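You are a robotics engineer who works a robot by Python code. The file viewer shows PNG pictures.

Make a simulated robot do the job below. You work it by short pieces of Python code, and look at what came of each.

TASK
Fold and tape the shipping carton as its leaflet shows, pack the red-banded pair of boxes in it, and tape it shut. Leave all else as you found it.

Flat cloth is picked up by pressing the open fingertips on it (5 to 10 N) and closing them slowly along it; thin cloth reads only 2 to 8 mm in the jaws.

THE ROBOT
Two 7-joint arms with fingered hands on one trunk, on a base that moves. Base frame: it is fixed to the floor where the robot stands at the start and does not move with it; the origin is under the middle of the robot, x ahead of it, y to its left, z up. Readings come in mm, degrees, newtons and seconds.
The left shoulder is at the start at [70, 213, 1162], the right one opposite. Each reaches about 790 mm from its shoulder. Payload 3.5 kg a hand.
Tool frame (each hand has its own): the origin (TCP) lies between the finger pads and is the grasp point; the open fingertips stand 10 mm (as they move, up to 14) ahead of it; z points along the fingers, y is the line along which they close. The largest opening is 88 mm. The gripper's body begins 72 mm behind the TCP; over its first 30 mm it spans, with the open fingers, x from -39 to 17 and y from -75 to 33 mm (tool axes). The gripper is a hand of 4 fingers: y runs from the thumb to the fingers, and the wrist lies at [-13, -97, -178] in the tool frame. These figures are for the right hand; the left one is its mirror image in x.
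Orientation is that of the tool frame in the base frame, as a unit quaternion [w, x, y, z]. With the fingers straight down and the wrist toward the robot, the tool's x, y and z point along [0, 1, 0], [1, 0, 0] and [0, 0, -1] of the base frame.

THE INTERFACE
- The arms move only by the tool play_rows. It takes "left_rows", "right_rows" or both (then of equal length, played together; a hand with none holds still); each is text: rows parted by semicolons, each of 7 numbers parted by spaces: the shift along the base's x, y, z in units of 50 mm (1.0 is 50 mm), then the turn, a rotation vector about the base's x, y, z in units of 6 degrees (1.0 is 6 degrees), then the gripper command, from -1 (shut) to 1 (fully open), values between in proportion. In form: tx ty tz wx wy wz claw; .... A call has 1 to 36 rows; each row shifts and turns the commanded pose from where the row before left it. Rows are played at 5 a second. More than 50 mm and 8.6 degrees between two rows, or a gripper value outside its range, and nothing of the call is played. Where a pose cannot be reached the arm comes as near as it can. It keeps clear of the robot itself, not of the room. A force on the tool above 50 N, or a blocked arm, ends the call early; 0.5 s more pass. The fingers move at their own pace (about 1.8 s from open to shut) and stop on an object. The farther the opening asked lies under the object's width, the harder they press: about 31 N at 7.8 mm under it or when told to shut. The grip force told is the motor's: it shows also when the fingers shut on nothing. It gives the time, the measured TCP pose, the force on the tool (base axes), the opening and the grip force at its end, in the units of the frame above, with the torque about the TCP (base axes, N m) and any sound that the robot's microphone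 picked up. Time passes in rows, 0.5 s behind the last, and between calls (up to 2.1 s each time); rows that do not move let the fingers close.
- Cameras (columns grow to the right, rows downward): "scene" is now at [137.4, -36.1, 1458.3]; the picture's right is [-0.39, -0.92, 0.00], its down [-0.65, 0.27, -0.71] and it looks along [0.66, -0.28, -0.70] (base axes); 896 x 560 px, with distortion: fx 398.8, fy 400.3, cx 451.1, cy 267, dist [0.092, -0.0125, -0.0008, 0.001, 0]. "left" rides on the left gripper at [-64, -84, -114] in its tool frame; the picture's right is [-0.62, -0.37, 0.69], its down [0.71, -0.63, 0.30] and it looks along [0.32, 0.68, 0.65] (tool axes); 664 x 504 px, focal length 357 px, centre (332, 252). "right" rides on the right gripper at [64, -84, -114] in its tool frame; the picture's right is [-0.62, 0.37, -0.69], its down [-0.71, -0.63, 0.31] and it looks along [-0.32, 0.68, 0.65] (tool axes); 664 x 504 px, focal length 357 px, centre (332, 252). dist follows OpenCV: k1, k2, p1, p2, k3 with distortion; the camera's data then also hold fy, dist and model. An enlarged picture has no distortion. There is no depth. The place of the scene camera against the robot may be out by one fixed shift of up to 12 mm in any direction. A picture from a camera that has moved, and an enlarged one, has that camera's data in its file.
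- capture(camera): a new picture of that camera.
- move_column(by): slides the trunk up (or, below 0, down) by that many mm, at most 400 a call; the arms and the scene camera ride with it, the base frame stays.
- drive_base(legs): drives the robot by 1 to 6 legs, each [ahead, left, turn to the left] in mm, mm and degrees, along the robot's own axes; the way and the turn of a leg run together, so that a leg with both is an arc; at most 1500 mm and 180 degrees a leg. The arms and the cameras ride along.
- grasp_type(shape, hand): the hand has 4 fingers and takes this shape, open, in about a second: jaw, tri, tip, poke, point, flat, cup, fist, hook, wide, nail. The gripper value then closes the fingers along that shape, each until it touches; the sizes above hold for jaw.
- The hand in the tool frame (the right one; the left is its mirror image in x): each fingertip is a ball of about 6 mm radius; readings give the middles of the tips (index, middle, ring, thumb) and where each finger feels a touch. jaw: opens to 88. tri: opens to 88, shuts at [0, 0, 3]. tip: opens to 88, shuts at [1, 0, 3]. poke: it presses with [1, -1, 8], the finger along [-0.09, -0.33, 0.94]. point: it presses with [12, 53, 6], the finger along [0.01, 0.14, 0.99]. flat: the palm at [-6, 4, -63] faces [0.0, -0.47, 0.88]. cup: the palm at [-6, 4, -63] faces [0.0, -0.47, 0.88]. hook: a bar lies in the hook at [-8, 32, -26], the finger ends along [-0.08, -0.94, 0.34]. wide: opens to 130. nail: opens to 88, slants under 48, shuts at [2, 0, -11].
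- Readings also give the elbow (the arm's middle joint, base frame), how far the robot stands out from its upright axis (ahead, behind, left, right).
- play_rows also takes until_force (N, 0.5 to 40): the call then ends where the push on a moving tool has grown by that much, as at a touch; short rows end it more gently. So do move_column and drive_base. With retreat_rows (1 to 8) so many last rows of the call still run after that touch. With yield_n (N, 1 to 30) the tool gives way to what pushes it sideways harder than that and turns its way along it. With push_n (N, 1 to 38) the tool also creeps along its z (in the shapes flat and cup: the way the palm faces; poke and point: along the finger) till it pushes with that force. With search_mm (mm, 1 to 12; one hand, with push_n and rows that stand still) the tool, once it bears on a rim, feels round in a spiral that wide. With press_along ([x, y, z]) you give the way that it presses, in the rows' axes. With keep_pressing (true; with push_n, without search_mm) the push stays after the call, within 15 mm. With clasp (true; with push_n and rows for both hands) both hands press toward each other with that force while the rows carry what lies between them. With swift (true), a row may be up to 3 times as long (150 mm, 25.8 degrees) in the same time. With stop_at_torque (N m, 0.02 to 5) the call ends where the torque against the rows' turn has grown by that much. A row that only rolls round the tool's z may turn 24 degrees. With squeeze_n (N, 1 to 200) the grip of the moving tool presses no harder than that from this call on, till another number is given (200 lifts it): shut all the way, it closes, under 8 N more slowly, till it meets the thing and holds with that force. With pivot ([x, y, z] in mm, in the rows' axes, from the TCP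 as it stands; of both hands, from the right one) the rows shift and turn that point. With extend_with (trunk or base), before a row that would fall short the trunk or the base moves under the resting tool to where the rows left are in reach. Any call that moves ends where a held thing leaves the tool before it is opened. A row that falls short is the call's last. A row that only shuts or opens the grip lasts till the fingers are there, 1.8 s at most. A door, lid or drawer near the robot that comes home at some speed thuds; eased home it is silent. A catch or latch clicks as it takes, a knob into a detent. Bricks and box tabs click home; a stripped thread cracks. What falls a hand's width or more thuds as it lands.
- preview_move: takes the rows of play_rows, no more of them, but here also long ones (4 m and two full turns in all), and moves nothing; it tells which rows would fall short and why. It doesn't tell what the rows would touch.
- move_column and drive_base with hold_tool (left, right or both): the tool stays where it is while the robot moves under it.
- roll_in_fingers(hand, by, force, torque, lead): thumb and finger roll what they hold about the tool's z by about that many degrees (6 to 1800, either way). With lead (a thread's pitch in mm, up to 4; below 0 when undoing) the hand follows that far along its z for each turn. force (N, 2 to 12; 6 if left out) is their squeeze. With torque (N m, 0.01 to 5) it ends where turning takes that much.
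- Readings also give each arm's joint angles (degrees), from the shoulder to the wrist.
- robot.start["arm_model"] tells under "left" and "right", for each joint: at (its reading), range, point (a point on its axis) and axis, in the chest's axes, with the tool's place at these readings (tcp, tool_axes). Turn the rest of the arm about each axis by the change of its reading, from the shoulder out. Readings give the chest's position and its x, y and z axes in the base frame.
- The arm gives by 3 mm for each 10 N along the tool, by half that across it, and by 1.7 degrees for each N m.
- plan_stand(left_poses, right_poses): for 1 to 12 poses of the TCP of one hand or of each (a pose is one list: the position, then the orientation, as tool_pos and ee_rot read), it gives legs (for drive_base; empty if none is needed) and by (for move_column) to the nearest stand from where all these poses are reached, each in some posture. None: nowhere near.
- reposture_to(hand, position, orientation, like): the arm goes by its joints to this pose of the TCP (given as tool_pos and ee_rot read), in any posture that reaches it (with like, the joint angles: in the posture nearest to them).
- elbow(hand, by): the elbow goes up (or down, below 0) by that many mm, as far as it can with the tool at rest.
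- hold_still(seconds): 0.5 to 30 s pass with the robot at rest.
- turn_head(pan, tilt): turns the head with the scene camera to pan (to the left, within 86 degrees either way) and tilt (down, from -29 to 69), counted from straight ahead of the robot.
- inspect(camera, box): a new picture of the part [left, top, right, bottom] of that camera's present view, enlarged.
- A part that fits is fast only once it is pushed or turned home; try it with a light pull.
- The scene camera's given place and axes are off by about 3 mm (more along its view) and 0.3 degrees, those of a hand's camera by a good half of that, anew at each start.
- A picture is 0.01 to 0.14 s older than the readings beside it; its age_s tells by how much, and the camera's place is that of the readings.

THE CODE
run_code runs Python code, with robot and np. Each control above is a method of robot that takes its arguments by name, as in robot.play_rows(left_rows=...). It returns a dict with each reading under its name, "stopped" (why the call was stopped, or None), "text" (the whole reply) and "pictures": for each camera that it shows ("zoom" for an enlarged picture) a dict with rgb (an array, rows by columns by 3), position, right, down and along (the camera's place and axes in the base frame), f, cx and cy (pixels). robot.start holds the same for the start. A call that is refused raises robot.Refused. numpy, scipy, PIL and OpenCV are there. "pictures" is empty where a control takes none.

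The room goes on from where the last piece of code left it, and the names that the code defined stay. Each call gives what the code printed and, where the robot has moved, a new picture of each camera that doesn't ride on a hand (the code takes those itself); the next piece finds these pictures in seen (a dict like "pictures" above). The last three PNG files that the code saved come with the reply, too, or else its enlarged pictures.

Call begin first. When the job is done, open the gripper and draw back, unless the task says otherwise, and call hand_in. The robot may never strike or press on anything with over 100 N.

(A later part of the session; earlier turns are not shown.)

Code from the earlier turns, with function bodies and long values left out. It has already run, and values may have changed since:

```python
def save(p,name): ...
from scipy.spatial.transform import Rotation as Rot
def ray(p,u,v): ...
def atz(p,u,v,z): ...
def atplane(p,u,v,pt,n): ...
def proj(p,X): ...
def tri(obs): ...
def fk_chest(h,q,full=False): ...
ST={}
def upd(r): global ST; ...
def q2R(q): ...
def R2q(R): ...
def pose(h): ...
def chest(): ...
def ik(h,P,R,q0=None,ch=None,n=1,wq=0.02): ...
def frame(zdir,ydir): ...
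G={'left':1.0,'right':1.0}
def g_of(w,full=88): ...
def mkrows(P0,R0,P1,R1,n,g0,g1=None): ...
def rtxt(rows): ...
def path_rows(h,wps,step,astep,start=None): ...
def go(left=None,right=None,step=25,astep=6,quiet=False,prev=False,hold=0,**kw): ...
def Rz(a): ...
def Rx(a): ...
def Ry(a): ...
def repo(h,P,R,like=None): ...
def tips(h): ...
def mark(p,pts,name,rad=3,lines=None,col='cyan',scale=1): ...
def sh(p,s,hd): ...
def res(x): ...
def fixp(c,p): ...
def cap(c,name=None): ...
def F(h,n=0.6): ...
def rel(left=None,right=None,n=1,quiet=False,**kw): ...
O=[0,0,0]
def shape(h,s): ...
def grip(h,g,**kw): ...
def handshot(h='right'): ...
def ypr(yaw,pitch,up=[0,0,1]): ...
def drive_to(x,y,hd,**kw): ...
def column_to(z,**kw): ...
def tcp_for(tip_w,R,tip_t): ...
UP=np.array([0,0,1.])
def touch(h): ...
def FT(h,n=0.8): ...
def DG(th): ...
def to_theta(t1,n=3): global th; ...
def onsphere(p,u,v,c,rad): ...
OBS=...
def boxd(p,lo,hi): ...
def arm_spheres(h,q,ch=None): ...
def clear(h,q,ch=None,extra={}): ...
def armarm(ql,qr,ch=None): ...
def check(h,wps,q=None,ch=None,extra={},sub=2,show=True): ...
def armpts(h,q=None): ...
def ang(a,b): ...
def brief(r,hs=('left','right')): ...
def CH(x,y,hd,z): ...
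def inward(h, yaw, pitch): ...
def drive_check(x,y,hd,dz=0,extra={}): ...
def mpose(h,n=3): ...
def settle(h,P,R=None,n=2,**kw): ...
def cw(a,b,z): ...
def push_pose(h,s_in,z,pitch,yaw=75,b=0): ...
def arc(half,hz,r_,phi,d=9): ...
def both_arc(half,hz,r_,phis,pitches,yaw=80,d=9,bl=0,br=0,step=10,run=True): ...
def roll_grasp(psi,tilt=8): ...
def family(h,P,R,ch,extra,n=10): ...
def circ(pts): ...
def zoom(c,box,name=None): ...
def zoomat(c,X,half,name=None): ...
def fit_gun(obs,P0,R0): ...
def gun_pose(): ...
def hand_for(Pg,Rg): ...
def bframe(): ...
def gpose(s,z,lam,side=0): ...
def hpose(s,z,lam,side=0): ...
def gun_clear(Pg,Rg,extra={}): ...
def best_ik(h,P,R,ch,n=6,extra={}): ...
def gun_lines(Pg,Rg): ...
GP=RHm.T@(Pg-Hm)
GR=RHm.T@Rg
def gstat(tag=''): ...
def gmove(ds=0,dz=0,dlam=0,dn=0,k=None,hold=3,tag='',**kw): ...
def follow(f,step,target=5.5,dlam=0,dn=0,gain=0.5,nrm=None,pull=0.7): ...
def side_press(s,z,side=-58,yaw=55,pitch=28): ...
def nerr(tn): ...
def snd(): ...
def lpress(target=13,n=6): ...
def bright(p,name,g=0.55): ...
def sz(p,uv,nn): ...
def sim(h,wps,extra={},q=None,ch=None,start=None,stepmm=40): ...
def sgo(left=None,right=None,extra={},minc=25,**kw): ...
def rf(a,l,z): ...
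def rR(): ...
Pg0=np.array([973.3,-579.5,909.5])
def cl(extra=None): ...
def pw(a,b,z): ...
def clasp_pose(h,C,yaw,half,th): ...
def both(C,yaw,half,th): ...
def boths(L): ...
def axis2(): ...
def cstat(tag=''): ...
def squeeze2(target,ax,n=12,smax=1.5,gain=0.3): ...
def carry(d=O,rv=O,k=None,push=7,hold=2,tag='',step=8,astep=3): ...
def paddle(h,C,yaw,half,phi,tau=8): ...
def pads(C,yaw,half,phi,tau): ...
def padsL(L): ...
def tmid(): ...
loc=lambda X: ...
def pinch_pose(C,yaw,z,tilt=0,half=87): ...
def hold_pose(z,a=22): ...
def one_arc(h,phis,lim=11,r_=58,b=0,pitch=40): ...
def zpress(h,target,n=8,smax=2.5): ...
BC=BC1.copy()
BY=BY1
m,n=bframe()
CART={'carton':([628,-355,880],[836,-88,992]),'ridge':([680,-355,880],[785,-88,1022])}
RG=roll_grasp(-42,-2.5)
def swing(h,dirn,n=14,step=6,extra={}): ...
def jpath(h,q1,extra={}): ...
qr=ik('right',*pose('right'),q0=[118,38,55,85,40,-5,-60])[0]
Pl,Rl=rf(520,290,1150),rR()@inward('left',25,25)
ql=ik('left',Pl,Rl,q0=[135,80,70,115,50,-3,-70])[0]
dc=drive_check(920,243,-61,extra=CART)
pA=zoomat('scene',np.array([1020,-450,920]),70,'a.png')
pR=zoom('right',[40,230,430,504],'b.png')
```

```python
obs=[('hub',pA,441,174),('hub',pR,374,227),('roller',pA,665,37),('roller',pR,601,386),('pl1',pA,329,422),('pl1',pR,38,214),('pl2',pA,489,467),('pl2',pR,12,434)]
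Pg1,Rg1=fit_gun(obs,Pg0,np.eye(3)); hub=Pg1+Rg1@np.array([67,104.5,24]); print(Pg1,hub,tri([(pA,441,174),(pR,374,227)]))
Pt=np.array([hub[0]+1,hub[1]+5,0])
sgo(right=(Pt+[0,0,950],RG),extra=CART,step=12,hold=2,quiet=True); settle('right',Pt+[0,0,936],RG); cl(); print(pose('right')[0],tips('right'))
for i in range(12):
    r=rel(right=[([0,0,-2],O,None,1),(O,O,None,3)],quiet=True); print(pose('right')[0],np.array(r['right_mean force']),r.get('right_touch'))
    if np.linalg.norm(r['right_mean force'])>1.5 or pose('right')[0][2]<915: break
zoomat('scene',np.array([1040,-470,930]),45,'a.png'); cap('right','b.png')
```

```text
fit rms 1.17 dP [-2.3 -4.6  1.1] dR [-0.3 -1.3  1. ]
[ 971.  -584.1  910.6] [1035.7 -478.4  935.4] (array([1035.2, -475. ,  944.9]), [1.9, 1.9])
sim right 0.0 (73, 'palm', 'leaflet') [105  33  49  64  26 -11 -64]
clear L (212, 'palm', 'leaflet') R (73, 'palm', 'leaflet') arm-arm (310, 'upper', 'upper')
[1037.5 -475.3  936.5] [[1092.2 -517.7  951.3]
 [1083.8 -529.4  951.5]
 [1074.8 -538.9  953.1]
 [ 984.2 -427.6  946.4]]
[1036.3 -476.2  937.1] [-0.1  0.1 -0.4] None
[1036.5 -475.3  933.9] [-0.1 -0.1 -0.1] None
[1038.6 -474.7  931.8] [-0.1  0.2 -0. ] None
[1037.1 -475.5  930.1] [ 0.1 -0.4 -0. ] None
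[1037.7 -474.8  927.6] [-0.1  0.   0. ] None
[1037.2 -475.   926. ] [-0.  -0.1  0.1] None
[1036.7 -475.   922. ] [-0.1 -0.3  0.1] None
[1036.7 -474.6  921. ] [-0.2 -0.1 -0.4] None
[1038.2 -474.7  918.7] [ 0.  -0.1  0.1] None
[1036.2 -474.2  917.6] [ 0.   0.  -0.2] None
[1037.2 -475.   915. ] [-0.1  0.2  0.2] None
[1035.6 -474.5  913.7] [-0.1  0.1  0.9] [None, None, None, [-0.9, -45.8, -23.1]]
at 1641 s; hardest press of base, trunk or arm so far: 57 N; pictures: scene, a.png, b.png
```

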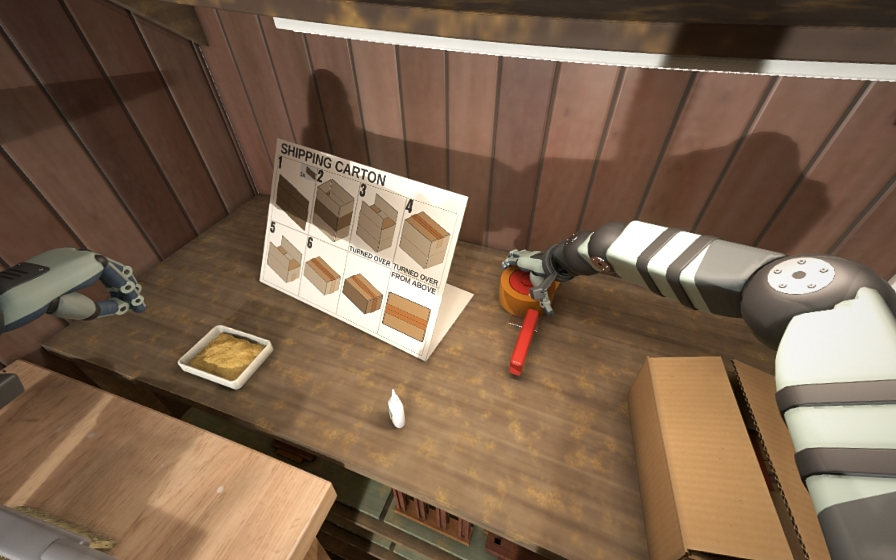

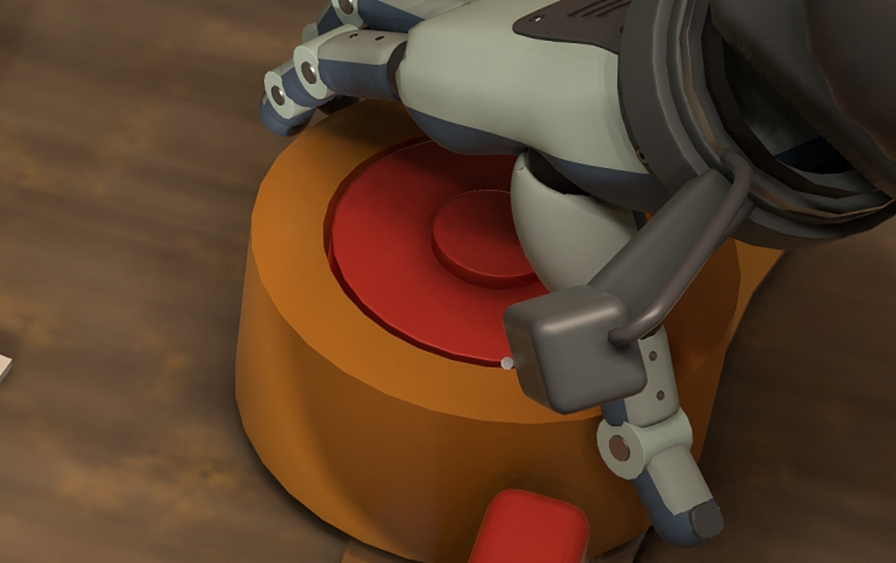

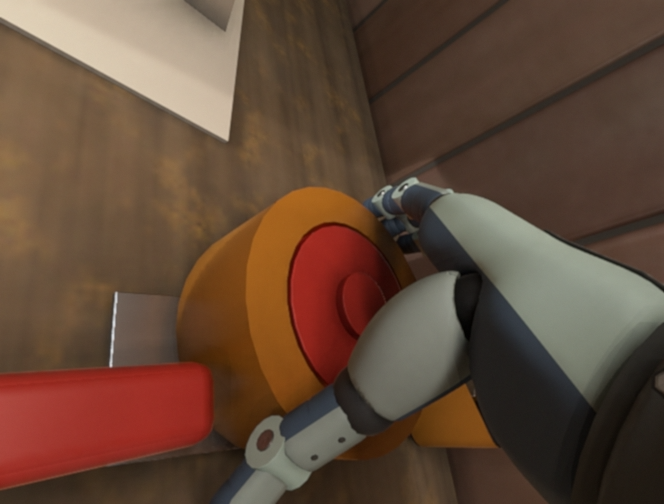

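```python
rel(right=[([0,0,0.7],O,None,1),(O,O,None,1)],quiet=True)
grip('right',-1,squeeze_n=200); upd(robot.hold_still(seconds=1.5)); print(ST['right_width'],ST['right_grasp_force'],ST.get('right_touch'),ST.get('right_mean force'),pose('right')[0])
for dz in (4,6,15):
    r=rel(right=[([0,0,dz],O,None,3),(O,O,None,3)],quiet=True); print(pose('right')[0],np.array(r['right_mean force']),r['right_wrist_torque'],r['right_width'])
print(ST.get('right_touch'))
pA=zoomat('scene',np.array([1020,-450,945]),75,'a.png'); pR=cap('right','b.png')
```

```text
108.2 31.0 [[5.2, 53.9, -14.2], [-8.5, 53.5, -2.8], [-23.0, 52.3, -10.7], [-0.5, -50.4, -20.1]] [1.39, -1.57, 3.36] [1038.2 -475.6  917.4]
[1037.1 -475.2  920.3] [ 1.3 -1.1  3. ] [-0.14, -0.13, 0.08] 101.3
[1036.4 -474.5  922.5] [ 0.1 -0.2 -3.6] [-0.05, -0.05, 0.01] 99.8
[1036.6 -475.8  938.2] [-0.1  0.1 -4.3] [-0.05, -0.07, -0.03] 99.3
[[5.7, 51.6, -10.6], [-8.5, 53.2, 1.0], [-22.4, 50.6, -7.3], [2.9, -52.0, -16.2]]
at 1648 s; hardest press of base, trunk or arm so far: 57 N; pictures: scene, a.png, b.png
```

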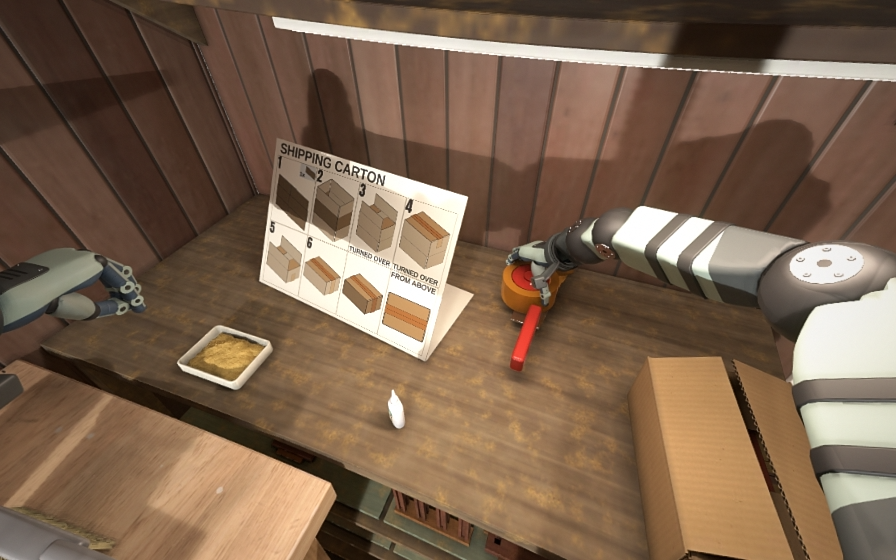

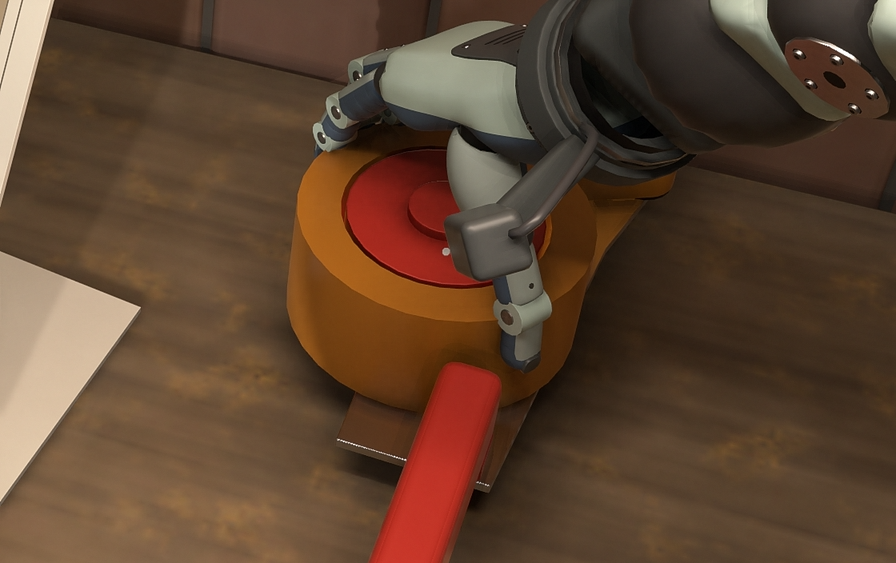

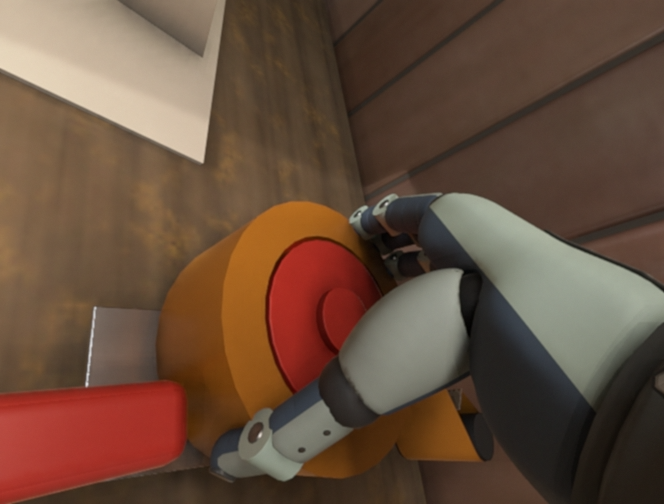

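```python
P,R=pose('right')
sgo(right=(np.array([1034,-470,1000]),R),extra=CART,step=12,hold=1,quiet=True); cl()
dc=drive_check(920,440,-61,extra=CART); print(dc); assert dc[0]>25
drive_to(920,440,-61)
sgo(right=(np.array([1000,-190,1110]),R),extra=CART,step=15,hold=3,quiet=True); cl()
print(ST['right_width'],ST.get('right_touch'))
pA=zoomat('scene',gun_pose()[0]+[45,110,0],85,'a.png'); pR=zoom('right',[0,180,520,504],'b.png'); pR2=zoom('right',[380,340,540,490],'c.png'); HP=pose('right')
```

```text
sim right 0.0 (59, 'upper', 'light') [112  34  48  68  30 -13 -61]
clear L (213, 'palm', 'leaflet') R (60, 'upper', 'light') arm-arm (310, 'upper', 'upper')
(52, 'tip', 'leaflet', 'right')
base [921.9, 434.5, -60.8] None chest [925.4, 432.6, 1200.5]
sim right 0.0 (84, 'palm', 'leaflet') [133  46  53  94  47  -9 -56]
clear L (282, 'upper', 'wb') R (92, 'fore', 'shelf') arm-arm (310, 'upper', 'upper')
99.2 [[5.7, 50.8, -10.9], [-8.1, 52.8, 0.6], [-22.6, 49.2, -7.1], [2.2, -51.8, -15.8]]
at 1655 s; hardest press of base, trunk or arm so far: 57 N; pictures: scene, a.png, b.png, c.png
```

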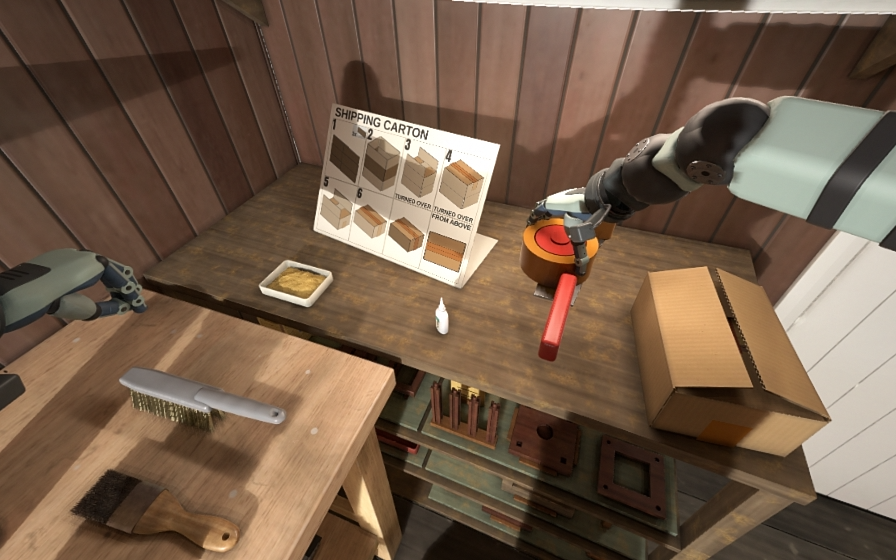

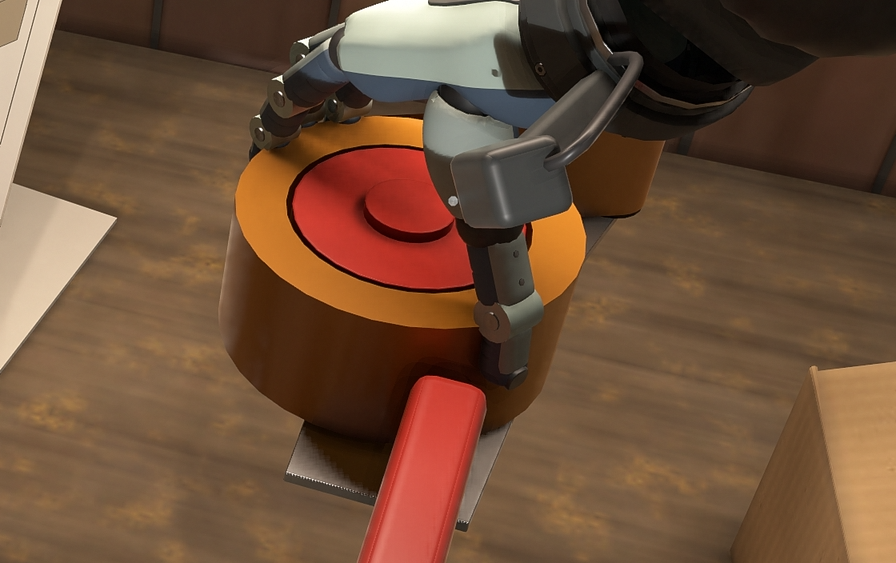

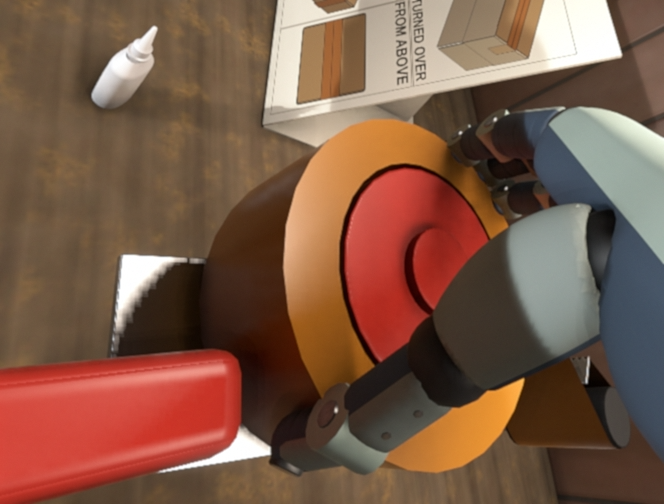

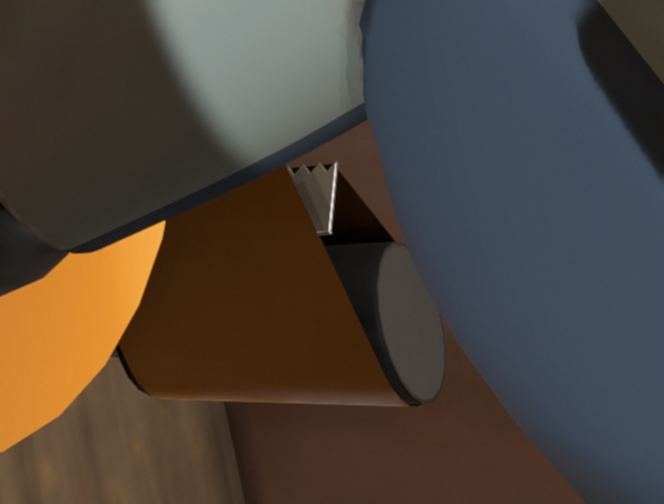

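```python
GPold,GRold=GP.copy(),GR.copy()
P,R=HP
obs=[('roller',pR2,410,322),('btip',pR2,337,163),('broot',pR2,331,233),('pl1',pR,119,255),('pl1',pA,286,472),('pl2',pA,467,523),('hub',pA,410,208)]
Pg,Rg=fit_gun(obs,P+R@GP,R@GR); GP=R.T@(Pg-P); GR=R.T@Rg; print(GP,GPold, np.round(Rg,3))
far=(608,251,-73); near=(618,438,-73)
for cz in (1130,1160):
    ch=CH(*far,cz)
    seq=[hpose(-100,1060,20),hpose(-175,1050,5),hpose(-160,935,-8),hpose(-136,935,-8),hpose(-136,985,-8),hpose(-125,1001,10),hpose(-65,1001,35),hpose(-20,1001,45)]
    q0=ik('right',*seq[0],q0=[92,60,71,100,-16,22,-1],ch=ch)[0][1]
    e,c,qs=sim('right',seq,{},q=q0,ch=ch,start=seq[0]); print(cz,e,c); print(np.array(qs))
    Rl=Rz(BY-90)@inward('left',85,2.5); lp=(BC+m*42+UP*995,Rl)
    o=ik('left',*lp,q0=[105,30,60,60,10,-50,-90],ch=ch)[0]; print('left',o[0],np.round(o[1]),np.round(o[2][3]),clear('left',o[1],ch))
print([gun_clear(*gpose(*a)) for a in [(-100,1060,20),(-175,1050,5),(-160,935,-8),(-125,1001,10),(-65,1001,35)]])
```

```text
fit rms 0.45 dP [ 1.6  0.4 -8.5] dR [ 2.2 -4.4  1.2]
[-124.9   19.1   15.1] [-126.3   18.6    6.6] [[ 1. -0. -0.]
 [ 0.  1. -0.]
 [ 0.  0.  1.]]
1130 0.0 (39, 'cam', 'brk1')
[[113  46  79  97  21  -1  34]
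 [108  27  76  53  25 -29  37]
 [ 95  22  74  43  22 -35  39]
 [ 96  29  76  57  23 -28  40]
 [102  28  76  56  27 -30  42]
 [105  41  78  83  19 -10  36]
 [103  55  76 118   3  19  14]
 [ 98  60  75 133  -9  31  -4]]
left 0.002340075118684826 [115.  27.  72.  98.  38. -33. -95.] [1009.   39. 1241.] (149, 'fore', 'light')
1160 0.0 (39, 'cam', 'brk1')
[[109  47  78  98  17   1  32]
 [105  28  76  56  22 -27  36]
 [ 92  22  74  43  20 -35  38]
 [ 93  28  76  57  20 -27  39]
 [ 99  29  76  57  24 -29  41]
 [102  41  77  83  16  -8  34]
 [ 98  55  75 118  -2  20   9]
 [ 92  59  73 132 -16  30 -12]]
left 0.0032857883361069725 [113.  26.  68.  99.  34. -30. -96.] [1009.   34. 1260.] (146, 'fore', 'light')
[(35, 'light'), (54, 'shelf'), (96, 'bench'), (101, 'shelf'), (131, 'light')]
at 1655 s; hardest press of base, trunk or arm so far: 57 N; pictures: none, as the robot has not moved
```

```python
def gun_pts():
    pts=[(b,a,n_) for b in (35,58) for a in (200,250,298) for n_ in (-16,16)]+[(67+54.5*np.cos(t),104.5+54.5*np.sin(t),n_) for t in np.linspace(0,2*np.pi,16) for n_ in (-28,26)]
    pts+=[(12.5*np.cos(t),12.5*np.sin(t),n_) for t in np.linspace(0,2*np.pi,8) for n_ in (-29,26)]+[(84,53,n_) for n_ in (-26,26)]+[(27,10,n_) for n_ in (-26,26)]+[(84,178,-29),(28,180,-29),(-5,20,-29),(10,90,-29)]
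    return np.array(pts,float)
GPTS=gun_pts()
def gclear(P,R,extra={}):
    X=GPTS@(R@GR).T+P+R@GP; return min((round(float(boxd(X,lo,hi).min())),k) for k,(lo,hi) in {**OBS,**extra}.items())
def gpath(wps,extra={},start=None):
    P0,R0=pose('right') if start is None else start; out=[]
    for P1,R1 in wps:
        rv=Rot.from_matrix(R1@R0.T).as_rotvec(); out.append(min(gclear(P0+(P1-P0)*t,Rot.from_rotvec(rv*t).as_matrix()@R0,extra) for t in np.linspace(0,1,9))); P0,R0=P1,R1
    return out
dc=drive_check(*near,extra=CART); print(dc,gclear(*pose('right'),CART)); assert dc[0]>25
drive_to(*near); upd(robot.turn_head(pan=-5,tilt=42)); cl()
P,R=pose('right'); print(P,gclear(P,R,CART))
Ph,Rh=hpose(100,1050,40)
mid=(np.array([640,-150,1165]),Rot.from_rotvec(Rot.from_matrix(Rh@R.T).as_rotvec()*0.5).as_matrix()@R)
wr=[mid,(Ph,Rh)]; print(Ph,gpath(wr,CART),sim('right',wr,CART))
```

```text
(82, 'tip', 'ridge', 'right') (106, 'leaflet')
base [626.7, 439.1, -73.0] None chest [624.6, 437.9, 1199.4]
clear L (296, 'palm', 'shelf') R (147, 'wr', 'shelf') arm-arm (310, 'upper', 'upper')
[ 562.7 -188.  1109.5] (82, 'carton')
[ 708.2 -112.3 1176.3] [(62, 'carton'), (8, 'ridge')] (0.0, (126, 'palm', 'ridge'), [array([125,  58,  64, 102,  30, -12, -21]), array([102,  61,  69, 118,  -8,  14,   3])])
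at 1659 s; hardest press of base, trunk or arm so far: 57 N; pictures: scene
```

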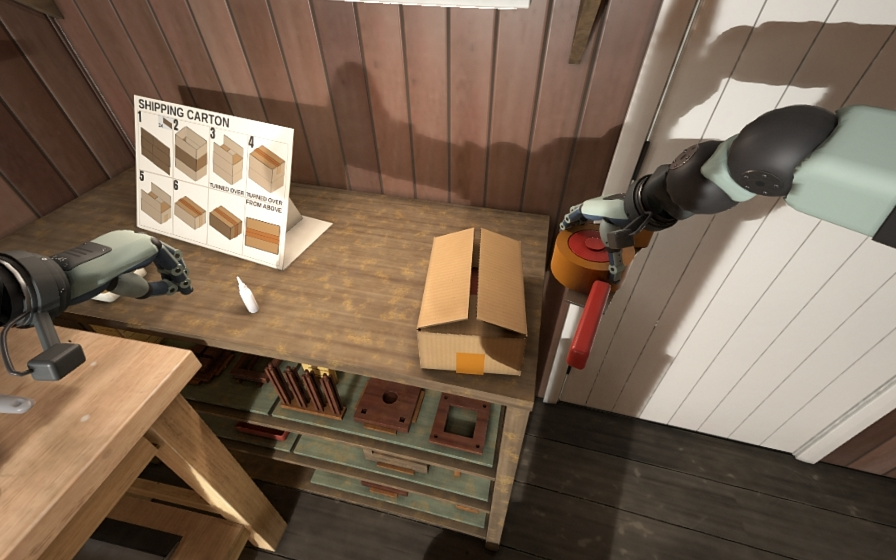

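```python
Ph,Rh=hpose(100,1062,40)
wr=[(mid[0]+[0,0,25],mid[1]),(Ph,Rh)]; g=gpath(wr,CART); print(g); assert min(g)[0]>18
sgo(right=wr,extra=CART,step=15,astep=4,hold=2,quiet=True)
column_to(1135,hold_tool='both'); cl(); upd(robot.turn_head(pan=-5,tilt=38)); upd(robot.hold_still(seconds=1))
print(ST['right_width'],ST.get('right_touch'),ST['right_mean force'])
pA=zoomat('scene',gun_pose()[0]+[0,40,80],110,'a.png'); pR=zoom('right',[0,180,520,504],'b.png'); pR2=zoom('right',[380,340,540,490],'c.png'); HP=pose('right')
```

```text
[(82, 'carton'), (24, 'ridge')]
sim right 0.0 (136, 'palm', 'shelf') [103  61  70 118  -6  14   5]
chest [624.5, 439.2, 1136.4] None
clear L (292, 'upper', 'wb') R (140, 'palm', 'ridge') arm-arm (310, 'upper', 'upper')
99.0 [[4.5, 51.1, -9.0], [-8.8, 53.6, 1.1], [-23.6, 49.5, -7.8], [0.8, -51.3, -16.3]] [-0.19, 0.0, -4.07]
at 1668 s; hardest press of base, trunk or arm so far: 57 N; pictures: scene, a.png, b.png, c.png
```

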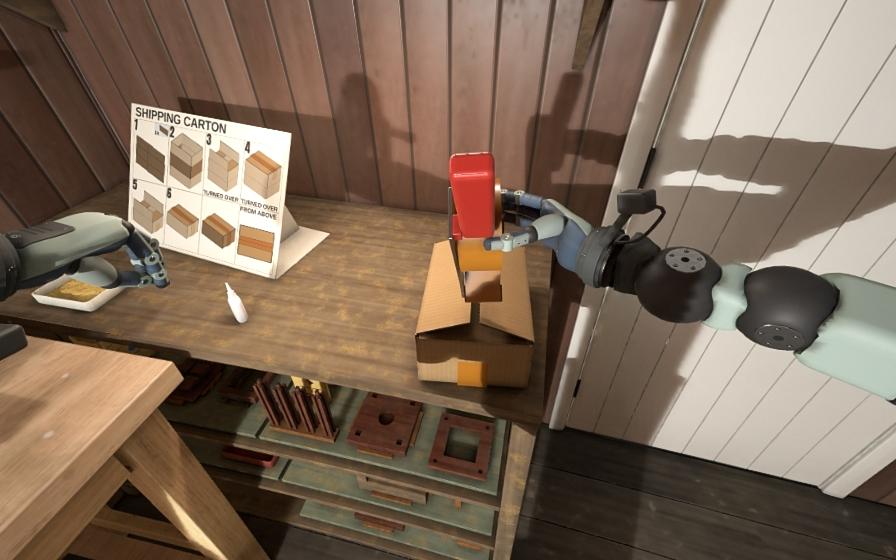

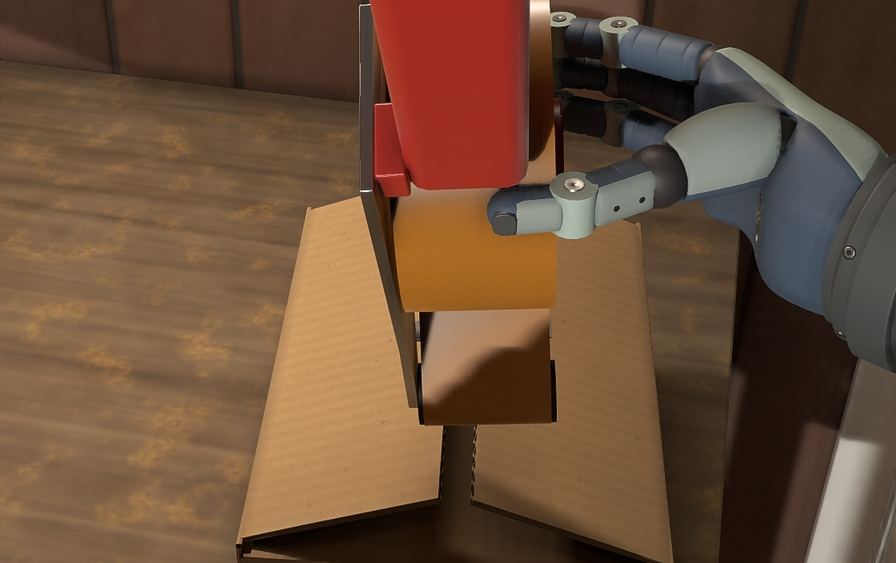

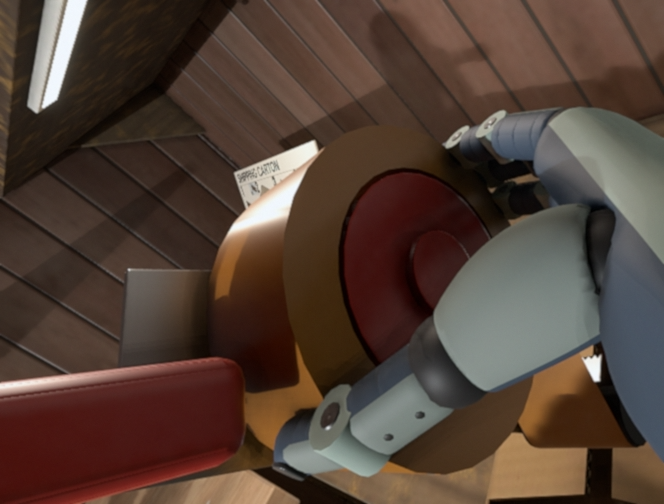

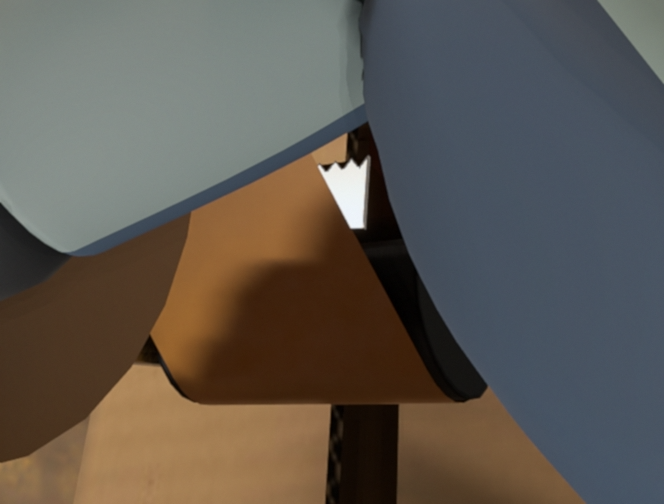

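```python
P,R=HP
obs=[('btip',pR2,369,157),('broot',pR2,365,229),('roller',pR2,453,319),('pl1',pR,127,269),('roller',pA,554,390),('roller2',pA,420,393),('pl2',pA,372,191),('pl1',pA,370,5)]
Pg,Rg=fit_gun(obs,P+R@GP,R@GR); GP=R.T@(Pg-P); GR=R.T@Rg; print(GP)
print('gun axis vs n',np.degrees(np.arccos(Rg[:,2]@n)), np.round([Rg[:,2]@m,Rg[:,2][2]],3)); gstat()
pB=zoomat('scene',BC+UP*960,75,'a.png')
```

```text
fit rms 0.63 dP [-9.6 -0.4 -2.5] dR [0.1 5.2 1.5]
[-127.7   18.8    5.6]
gun axis vs n 5.379855595619944 [-0.   0.1]
 s101.0 n9.1 z1059.5 lam39.5 | F m0.0 n0.2 z0.1 Tn0.07 | L m-0.0 n-0.1 z0.1 | w99.0
at 1668 s; hardest press of base, trunk or arm so far: 57 N; pictures: a.png
```

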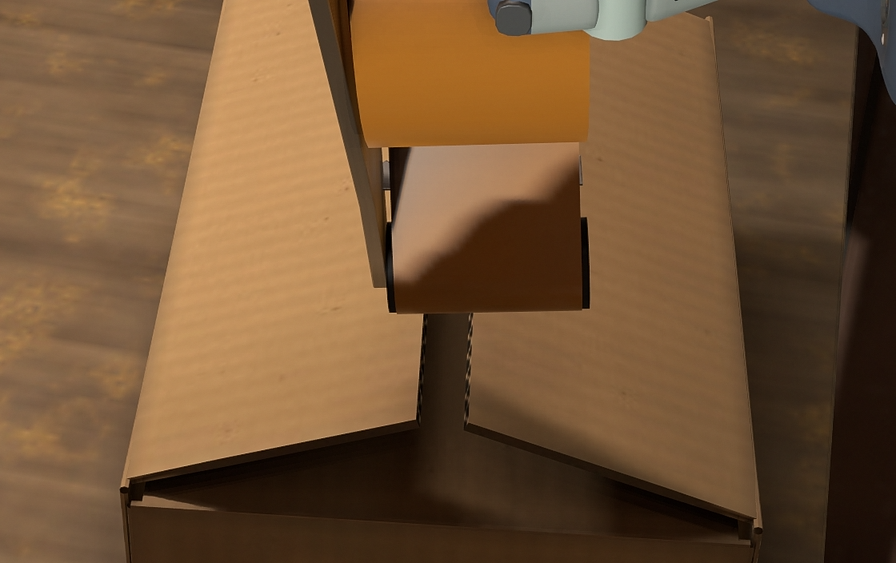

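```python
hs=[atz(pB,*uv,988.5) for uv in [(123,490),(759,531),(710,17)]]; print([np.round([(x-BC)@m,(x-BC)@n],1) for x in hs])
RL=Rz(BY-90)@inward('left',85,2.5)
x0,y0,h0=ST['robot x, y, heading']; sh=np.array([x0-far[0],y0-far[1],0])
wl=[(np.array([960,20,1130]),Rz(BY-90)@inward('left',50,20),0.55),(np.array([860,-150,1110])+sh,Rz(BY-90)@inward('left',75,15))]
sgo(left=wl,extra=CART,step=25,astep=5,hold=1,quiet=True)
sgo(right=hpose(110,1055,40),extra=CART,step=8,astep=2,hold=2,quiet=True); cl(); print(gclear(*pose('right'),CART))
dc=drive_check(*far,extra=CART); print(dc); P,R=pose('right'); print(gpath([(P-sh,R)],CART))
```

```text
[array([123. , -87.7]), array([122.4,  87.1]), array([-119.7,   87.3])]
sim left 0.0 (209, 'palm', 'ridge') [129  53  68 101  37 -48 -95]
sim right 0.0 (126, 'palm', 'ridge') [108  63  74 121  -3  17  12]
clear L (211, 'palm', 'ridge') R (129, 'palm', 'ridge') arm-arm (251, 'palm', 'palm')
(21, 'ridge')
(98, 'tip', 'ridge', 'left')
[(21, 'ridge')]
at 1673 s; hardest press of base, trunk or arm so far: 57 N; pictures: scene
```

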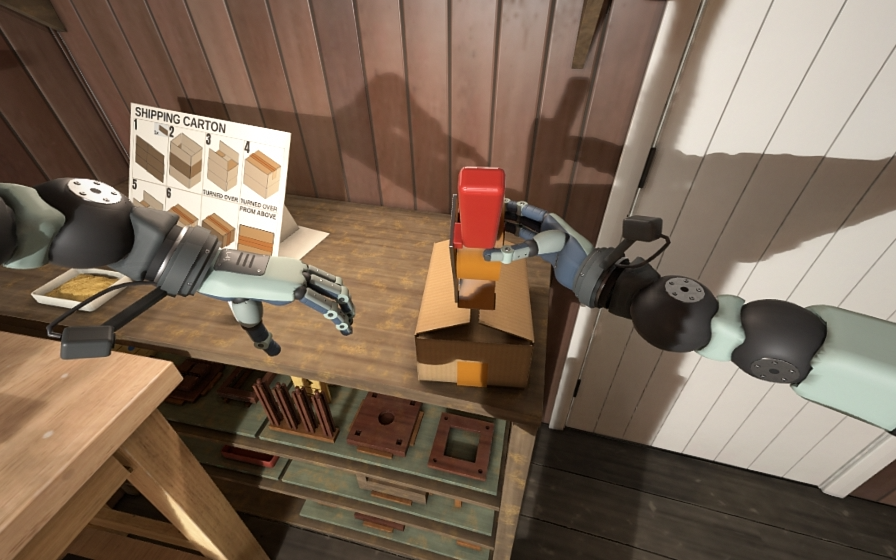

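```python
drive_to(*far); cl(); gstat(); print(gclear(*pose('right'),CART))
wr=[hpose(-120,1048,35),hpose(-172,1040,28),hpose(-175,990,10),hpose(-165,937,-8)]
g=gpath(wr,CART); print(g); print(sim('right',wr,CART))
```

```text
base [605.3, 256.3, -73.1] None chest [603.8, 248.6, 1135.3]
clear L (137, 'wr', 'light') R (136, 'palm', 'ridge') arm-arm (250, 'palm', 'palm')
 s-75.1 n41.0 z1055.2 lam40.1 | F m-0.2 n-0.3 z-0.1 Tn0.09 | L m-0.2 n-0.3 z-0.1 | w99.0 
(22, 'ridge')
[(14, 'ridge'), (11, 'ridge'), (22, 'ridge'), (15, 'carton')]
(0.0, (71, 'wr2', 'carton'), [array([107,  50,  75, 106,   0,  15,  19]), array([105,  42,  75,  87,   4,   2,  25]), array([101,  34,  76,  70,  12, -11,  37]), array([ 95,  25,  75,  51,  18, -27,  44])])
at 1675 s; hardest press of base, trunk or arm so far: 57 N; pictures: scene
```

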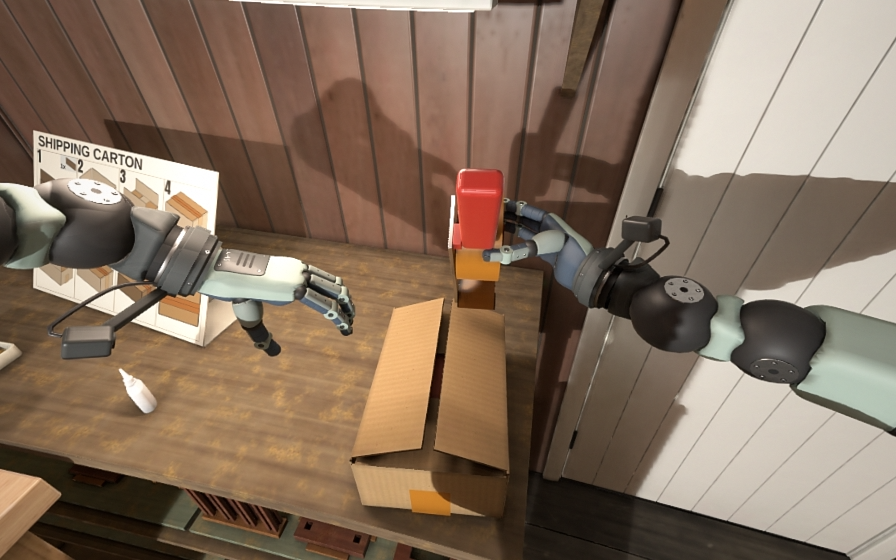

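```python
wr=[hpose(-120,1055,37),hpose(-175,1050,30),hpose(-178,990,10),hpose(-160,937,-8)]
print(gpath(wr,CART))
sgo(right=wr,extra=CART,step=12,astep=3,hold=2,quiet=True); cl(); gstat()
def astride(s,z): return (BC+m*s+UP*z-RL@np.array([4,0,0]),RL)
sgo(left=[astride(42,1075),astride(42,1045)],extra=CART,minc=15,step=15,astep=4,hold=2,quiet=True); cl()
print([np.round([(t-BC)@m,(t-BC)@n,t[2]]) for t in tips('left')])
pA=zoomat('scene',BC+UP*1000,130,'a.png'); cap('left','b.png'); cap('right','c.png')
```

```text
[(22, 'ridge'), (20, 'ridge'), (26, 'ridge'), (10, 'carton')]
sim right 0.0 (68, 'wr2', 'carton') [ 95  26  75  53  18 -25  44]
clear L (137, 'wr', 'light') R (67, 'wr2', 'carton') arm-arm (310, 'upper', 'upper')
 s-159.8 n0.6 z937.5 lam-8.1 | F m-0.1 n-0.1 z-0.2 Tn0.03 | L m0.0 n-0.0 z0.1 | w99.1 
sim left 0.0 (75, 'palm', 'ridge') [123  27  70  99  35 -38 -90]
clear L (78, 'palm', 'ridge') R (67, 'palm', 'ridge') arm-arm (180, 'palm', 'fore')
[array([  48.,   42., 1046.]), array([  35.,   40., 1046.]), array([  21.,   40., 1048.]), array([  50.,  -39., 1043.])]
Traceback (most recent call last):
  File "code241", line 7, in <module>
    pA=zoomat('scene',BC+UP*1000,130,'a.png'); cap('left','b.png'); cap('right','c.png')
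  File "code98", line 9, in zoomat
    p=cap(c); u,v=proj(p,[X])[0]; return zoom(c,[u-half,v-half*0.7,u+half,v+half*0.7],name)
  File "code17", line 5, in cap
    p=fixp(c,robot.capture(camera=c)['pictures'][c])
  File "code17", line 3, in fixp
    return sh(p,SH,ST['robot x, y, heading'][2]) if c=='scene' else p
           ~~^^^^^^^^^^^^^^^^^^^^^^^^^^^^^^^^^^^
TypeError: 'numpy.ndarray' object is not callable
at 1686 s; hardest press of base, trunk or arm so far: 57 N; pictures: scene
```

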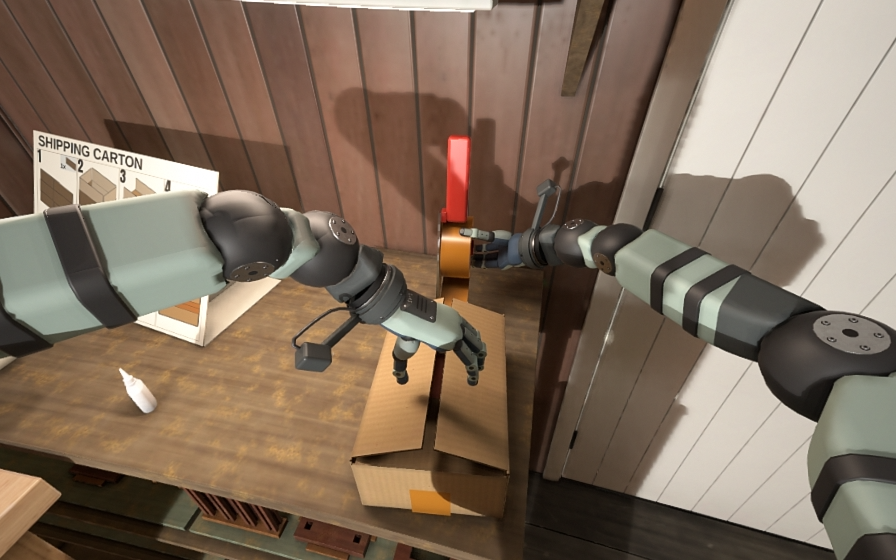

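```python
def sh(p,s,hd):
    if hd is None: return p
    q=dict(p); q['position']=np.array(p['position'])+Rz(hd)@s; return q
for i in range(16):
    z=pose('left')[0][2]
    r=rel(left=[([0,0,-8 if z>1010 else -2.5],O,None,2),(O,O,None,2)],quiet=True); fl=np.array(r['left_mean force']); print(round(pose('left')[0][2],1),fl,[None if t is None else 1 for t in r.get('left_touch',[])])
    if fl[2]>14: break
print([np.round([(t-BC)@m,(t-BC)@n,t[2]]) for t in tips('left')])
pA=zoomat('scene',BC+UP*990-m*20,120,'a.png'); cap('left','b.png'); cap('right','c.png')
```

```text
1036.4 [ 0.  -0.  -0.3] []
1027.8 [ 0.  -0.   0.2] []
1021.1 [0.2 0.2 0.1] []
1014.3 [ 0.6 -0.3  2.7] [None, 1, None, 1]
1007.3 [-0.3 -0.3  5.7] [None, 1, None, 1]
1005.2 [-0.3 -0.2  5.9] [1, 1, None, 1]
1002.6 [-0.5  0.4  6.8] [None, 1, None, 1]
1001.3 [-0.5  1.1  7.5] [None, 1, None, 1]
999.9 [-0.4 -0.2 10.6] [None, 1, None, 1]
999.4 [-1.4  0.6 14.5] [None, 1, None, 1]
[array([ 46.,  41., 998.]), array([ 33.,  38., 998.]), array([  20.,   40., 1001.]), array([ 49., -36., 996.])]
at 1695 s; hardest press of base, trunk or arm so far: 57 N; pictures: scene, a.png, b.png, c.png
```

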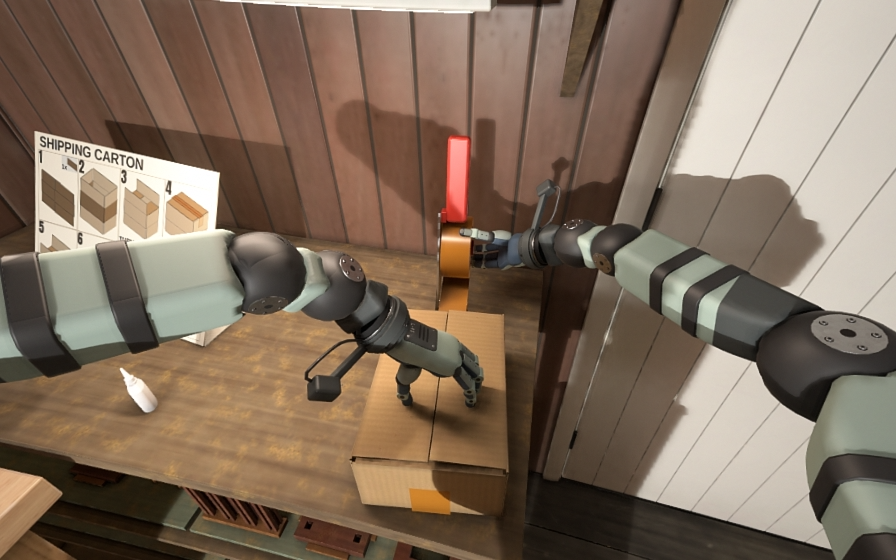

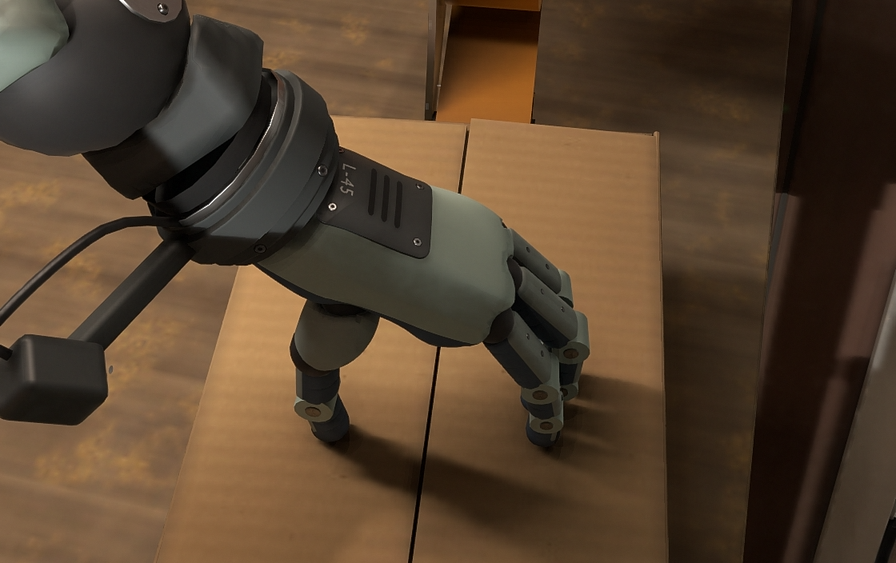

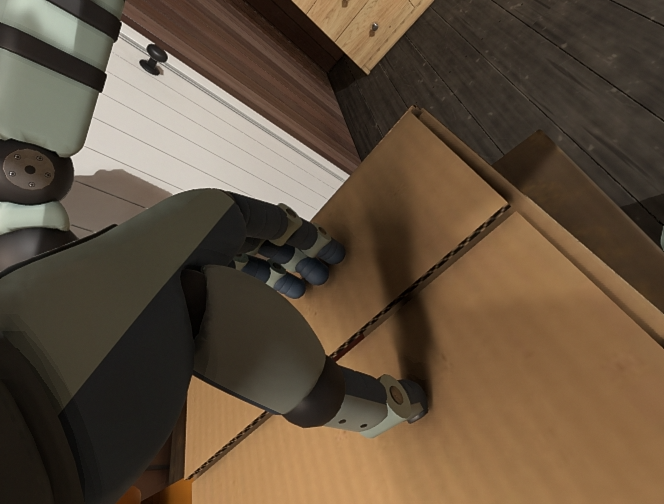

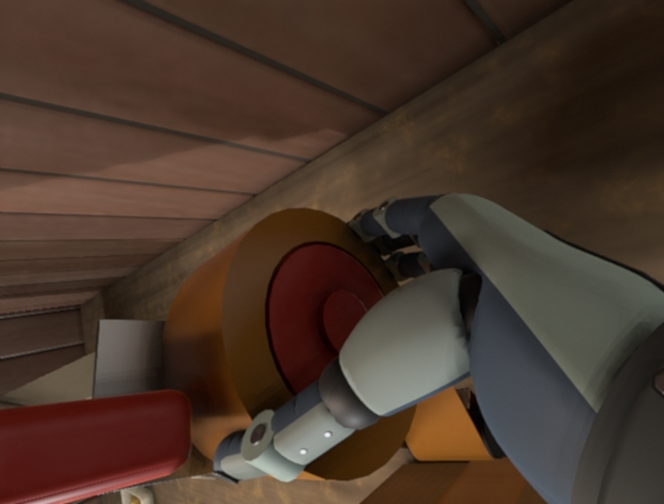

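```python
r=rel(left=[([0,0,-1.5],-m*2.4,None,3),(O,O,None,3)],quiet=True); zpress('left',16)
print([np.round([(t-BC)@m,(t-BC)@n,t[2]]) for t in tips('left')],ST.get('left_touch'))
f=gmove(ds=15,dz=-3,dn=nerr(0))
for i in range(14):
    f=gmove(ds=2 if f[0]>-0.8 else float(np.clip((5.5+f[0])*0.6,0.5,2)))
    if f[0]<-5: break
pA=zoomat('scene',BC+UP*990-m*110,50,'a.png'); zoom('right',[380,340,540,490],'c.png')
```

```text
left [ 725.3 -177.   998.7] [-0.8  0.5 16.4]
[array([ 46.,  41., 996.]), array([ 33.,  38., 997.]), array([ 20.,  40., 998.]), array([ 49., -36., 997.])] [[-8.1, 43.3, 8.8], [6.3, 36.7, 8.7], None, [-4.0, -43.2, 8.6]]
 s-144.6 n0.7 z932.8 lam-8.1 | F m0.0 n-0.0 z-0.2 Tn0.03 | L m0.2 n1.0 z16.2 | w98.9 
 s-142.9 n0.1 z932.8 lam-8.0 | F m-0.2 n0.6 z-0.5 Tn0.05 | L m-0.0 n0.7 z16.1 | w98.9 
 s-141.8 n-0.4 z933.9 lam-8.0 | F m-0.2 n0.3 z-0.2 Tn0.04 | L m0.1 n0.3 z16.3 | w98.5 
 s-140.4 n0.8 z934.5 lam-8.0 | F m0.1 n0.2 z-0.1 Tn0.04 | L m0.6 n1.2 z15.9 | w98.5 
 s-137.1 n0.4 z932.8 lam-8.0 | F m0.2 n0.0 z-0.2 Tn0.04 | L m1.5 n1.3 z16.2 | w98.5 
 s-135.0 n0.1 z934.3 lam-8.0 | F m0.2 n0.0 z0.1 Tn0.02 | L m1.2 n1.3 z16.5 | w98.9 
 s-133.0 n-0.7 z932.8 lam-7.9 | F m-1.3 n-0.1 z-0.3 Tn0.18 | L m1.1 n1.2 z16.4 | w98.9 
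 s-133.2 n0.9 z932.5 lam-7.6 | F m-3.1 n0.4 z0.2 Tn0.31 | L m1.7 n1.5 z16.7 | w98.9 
 s-133.2 n0.3 z930.8 lam-7.3 | F m-3.8 n0.0 z0.4 Tn0.30 | L m1.6 n0.9 z16.4 | w98.9 ['heard: rip']
 s-131.5 n0.4 z932.7 lam-7.3 | F m-3.3 n0.3 z-0.2 Tn0.40 | L m1.4 n1.2 z16.4 | w98.9 
 s-131.6 n0.0 z932.4 lam-7.1 | F m-4.6 n-0.3 z0.3 Tn0.46 | L m1.9 n0.9 z17.2 | w98.9 
 s-131.0 n1.3 z932.1 lam-7.0 | F m-5.7 n-0.1 z0.4 Tn0.64 | L m2.0 n1.0 z16.9 | w98.9
at 1711 s; hardest press of base, trunk or arm so far: 57 N; pictures: scene, a.png, c.png
```

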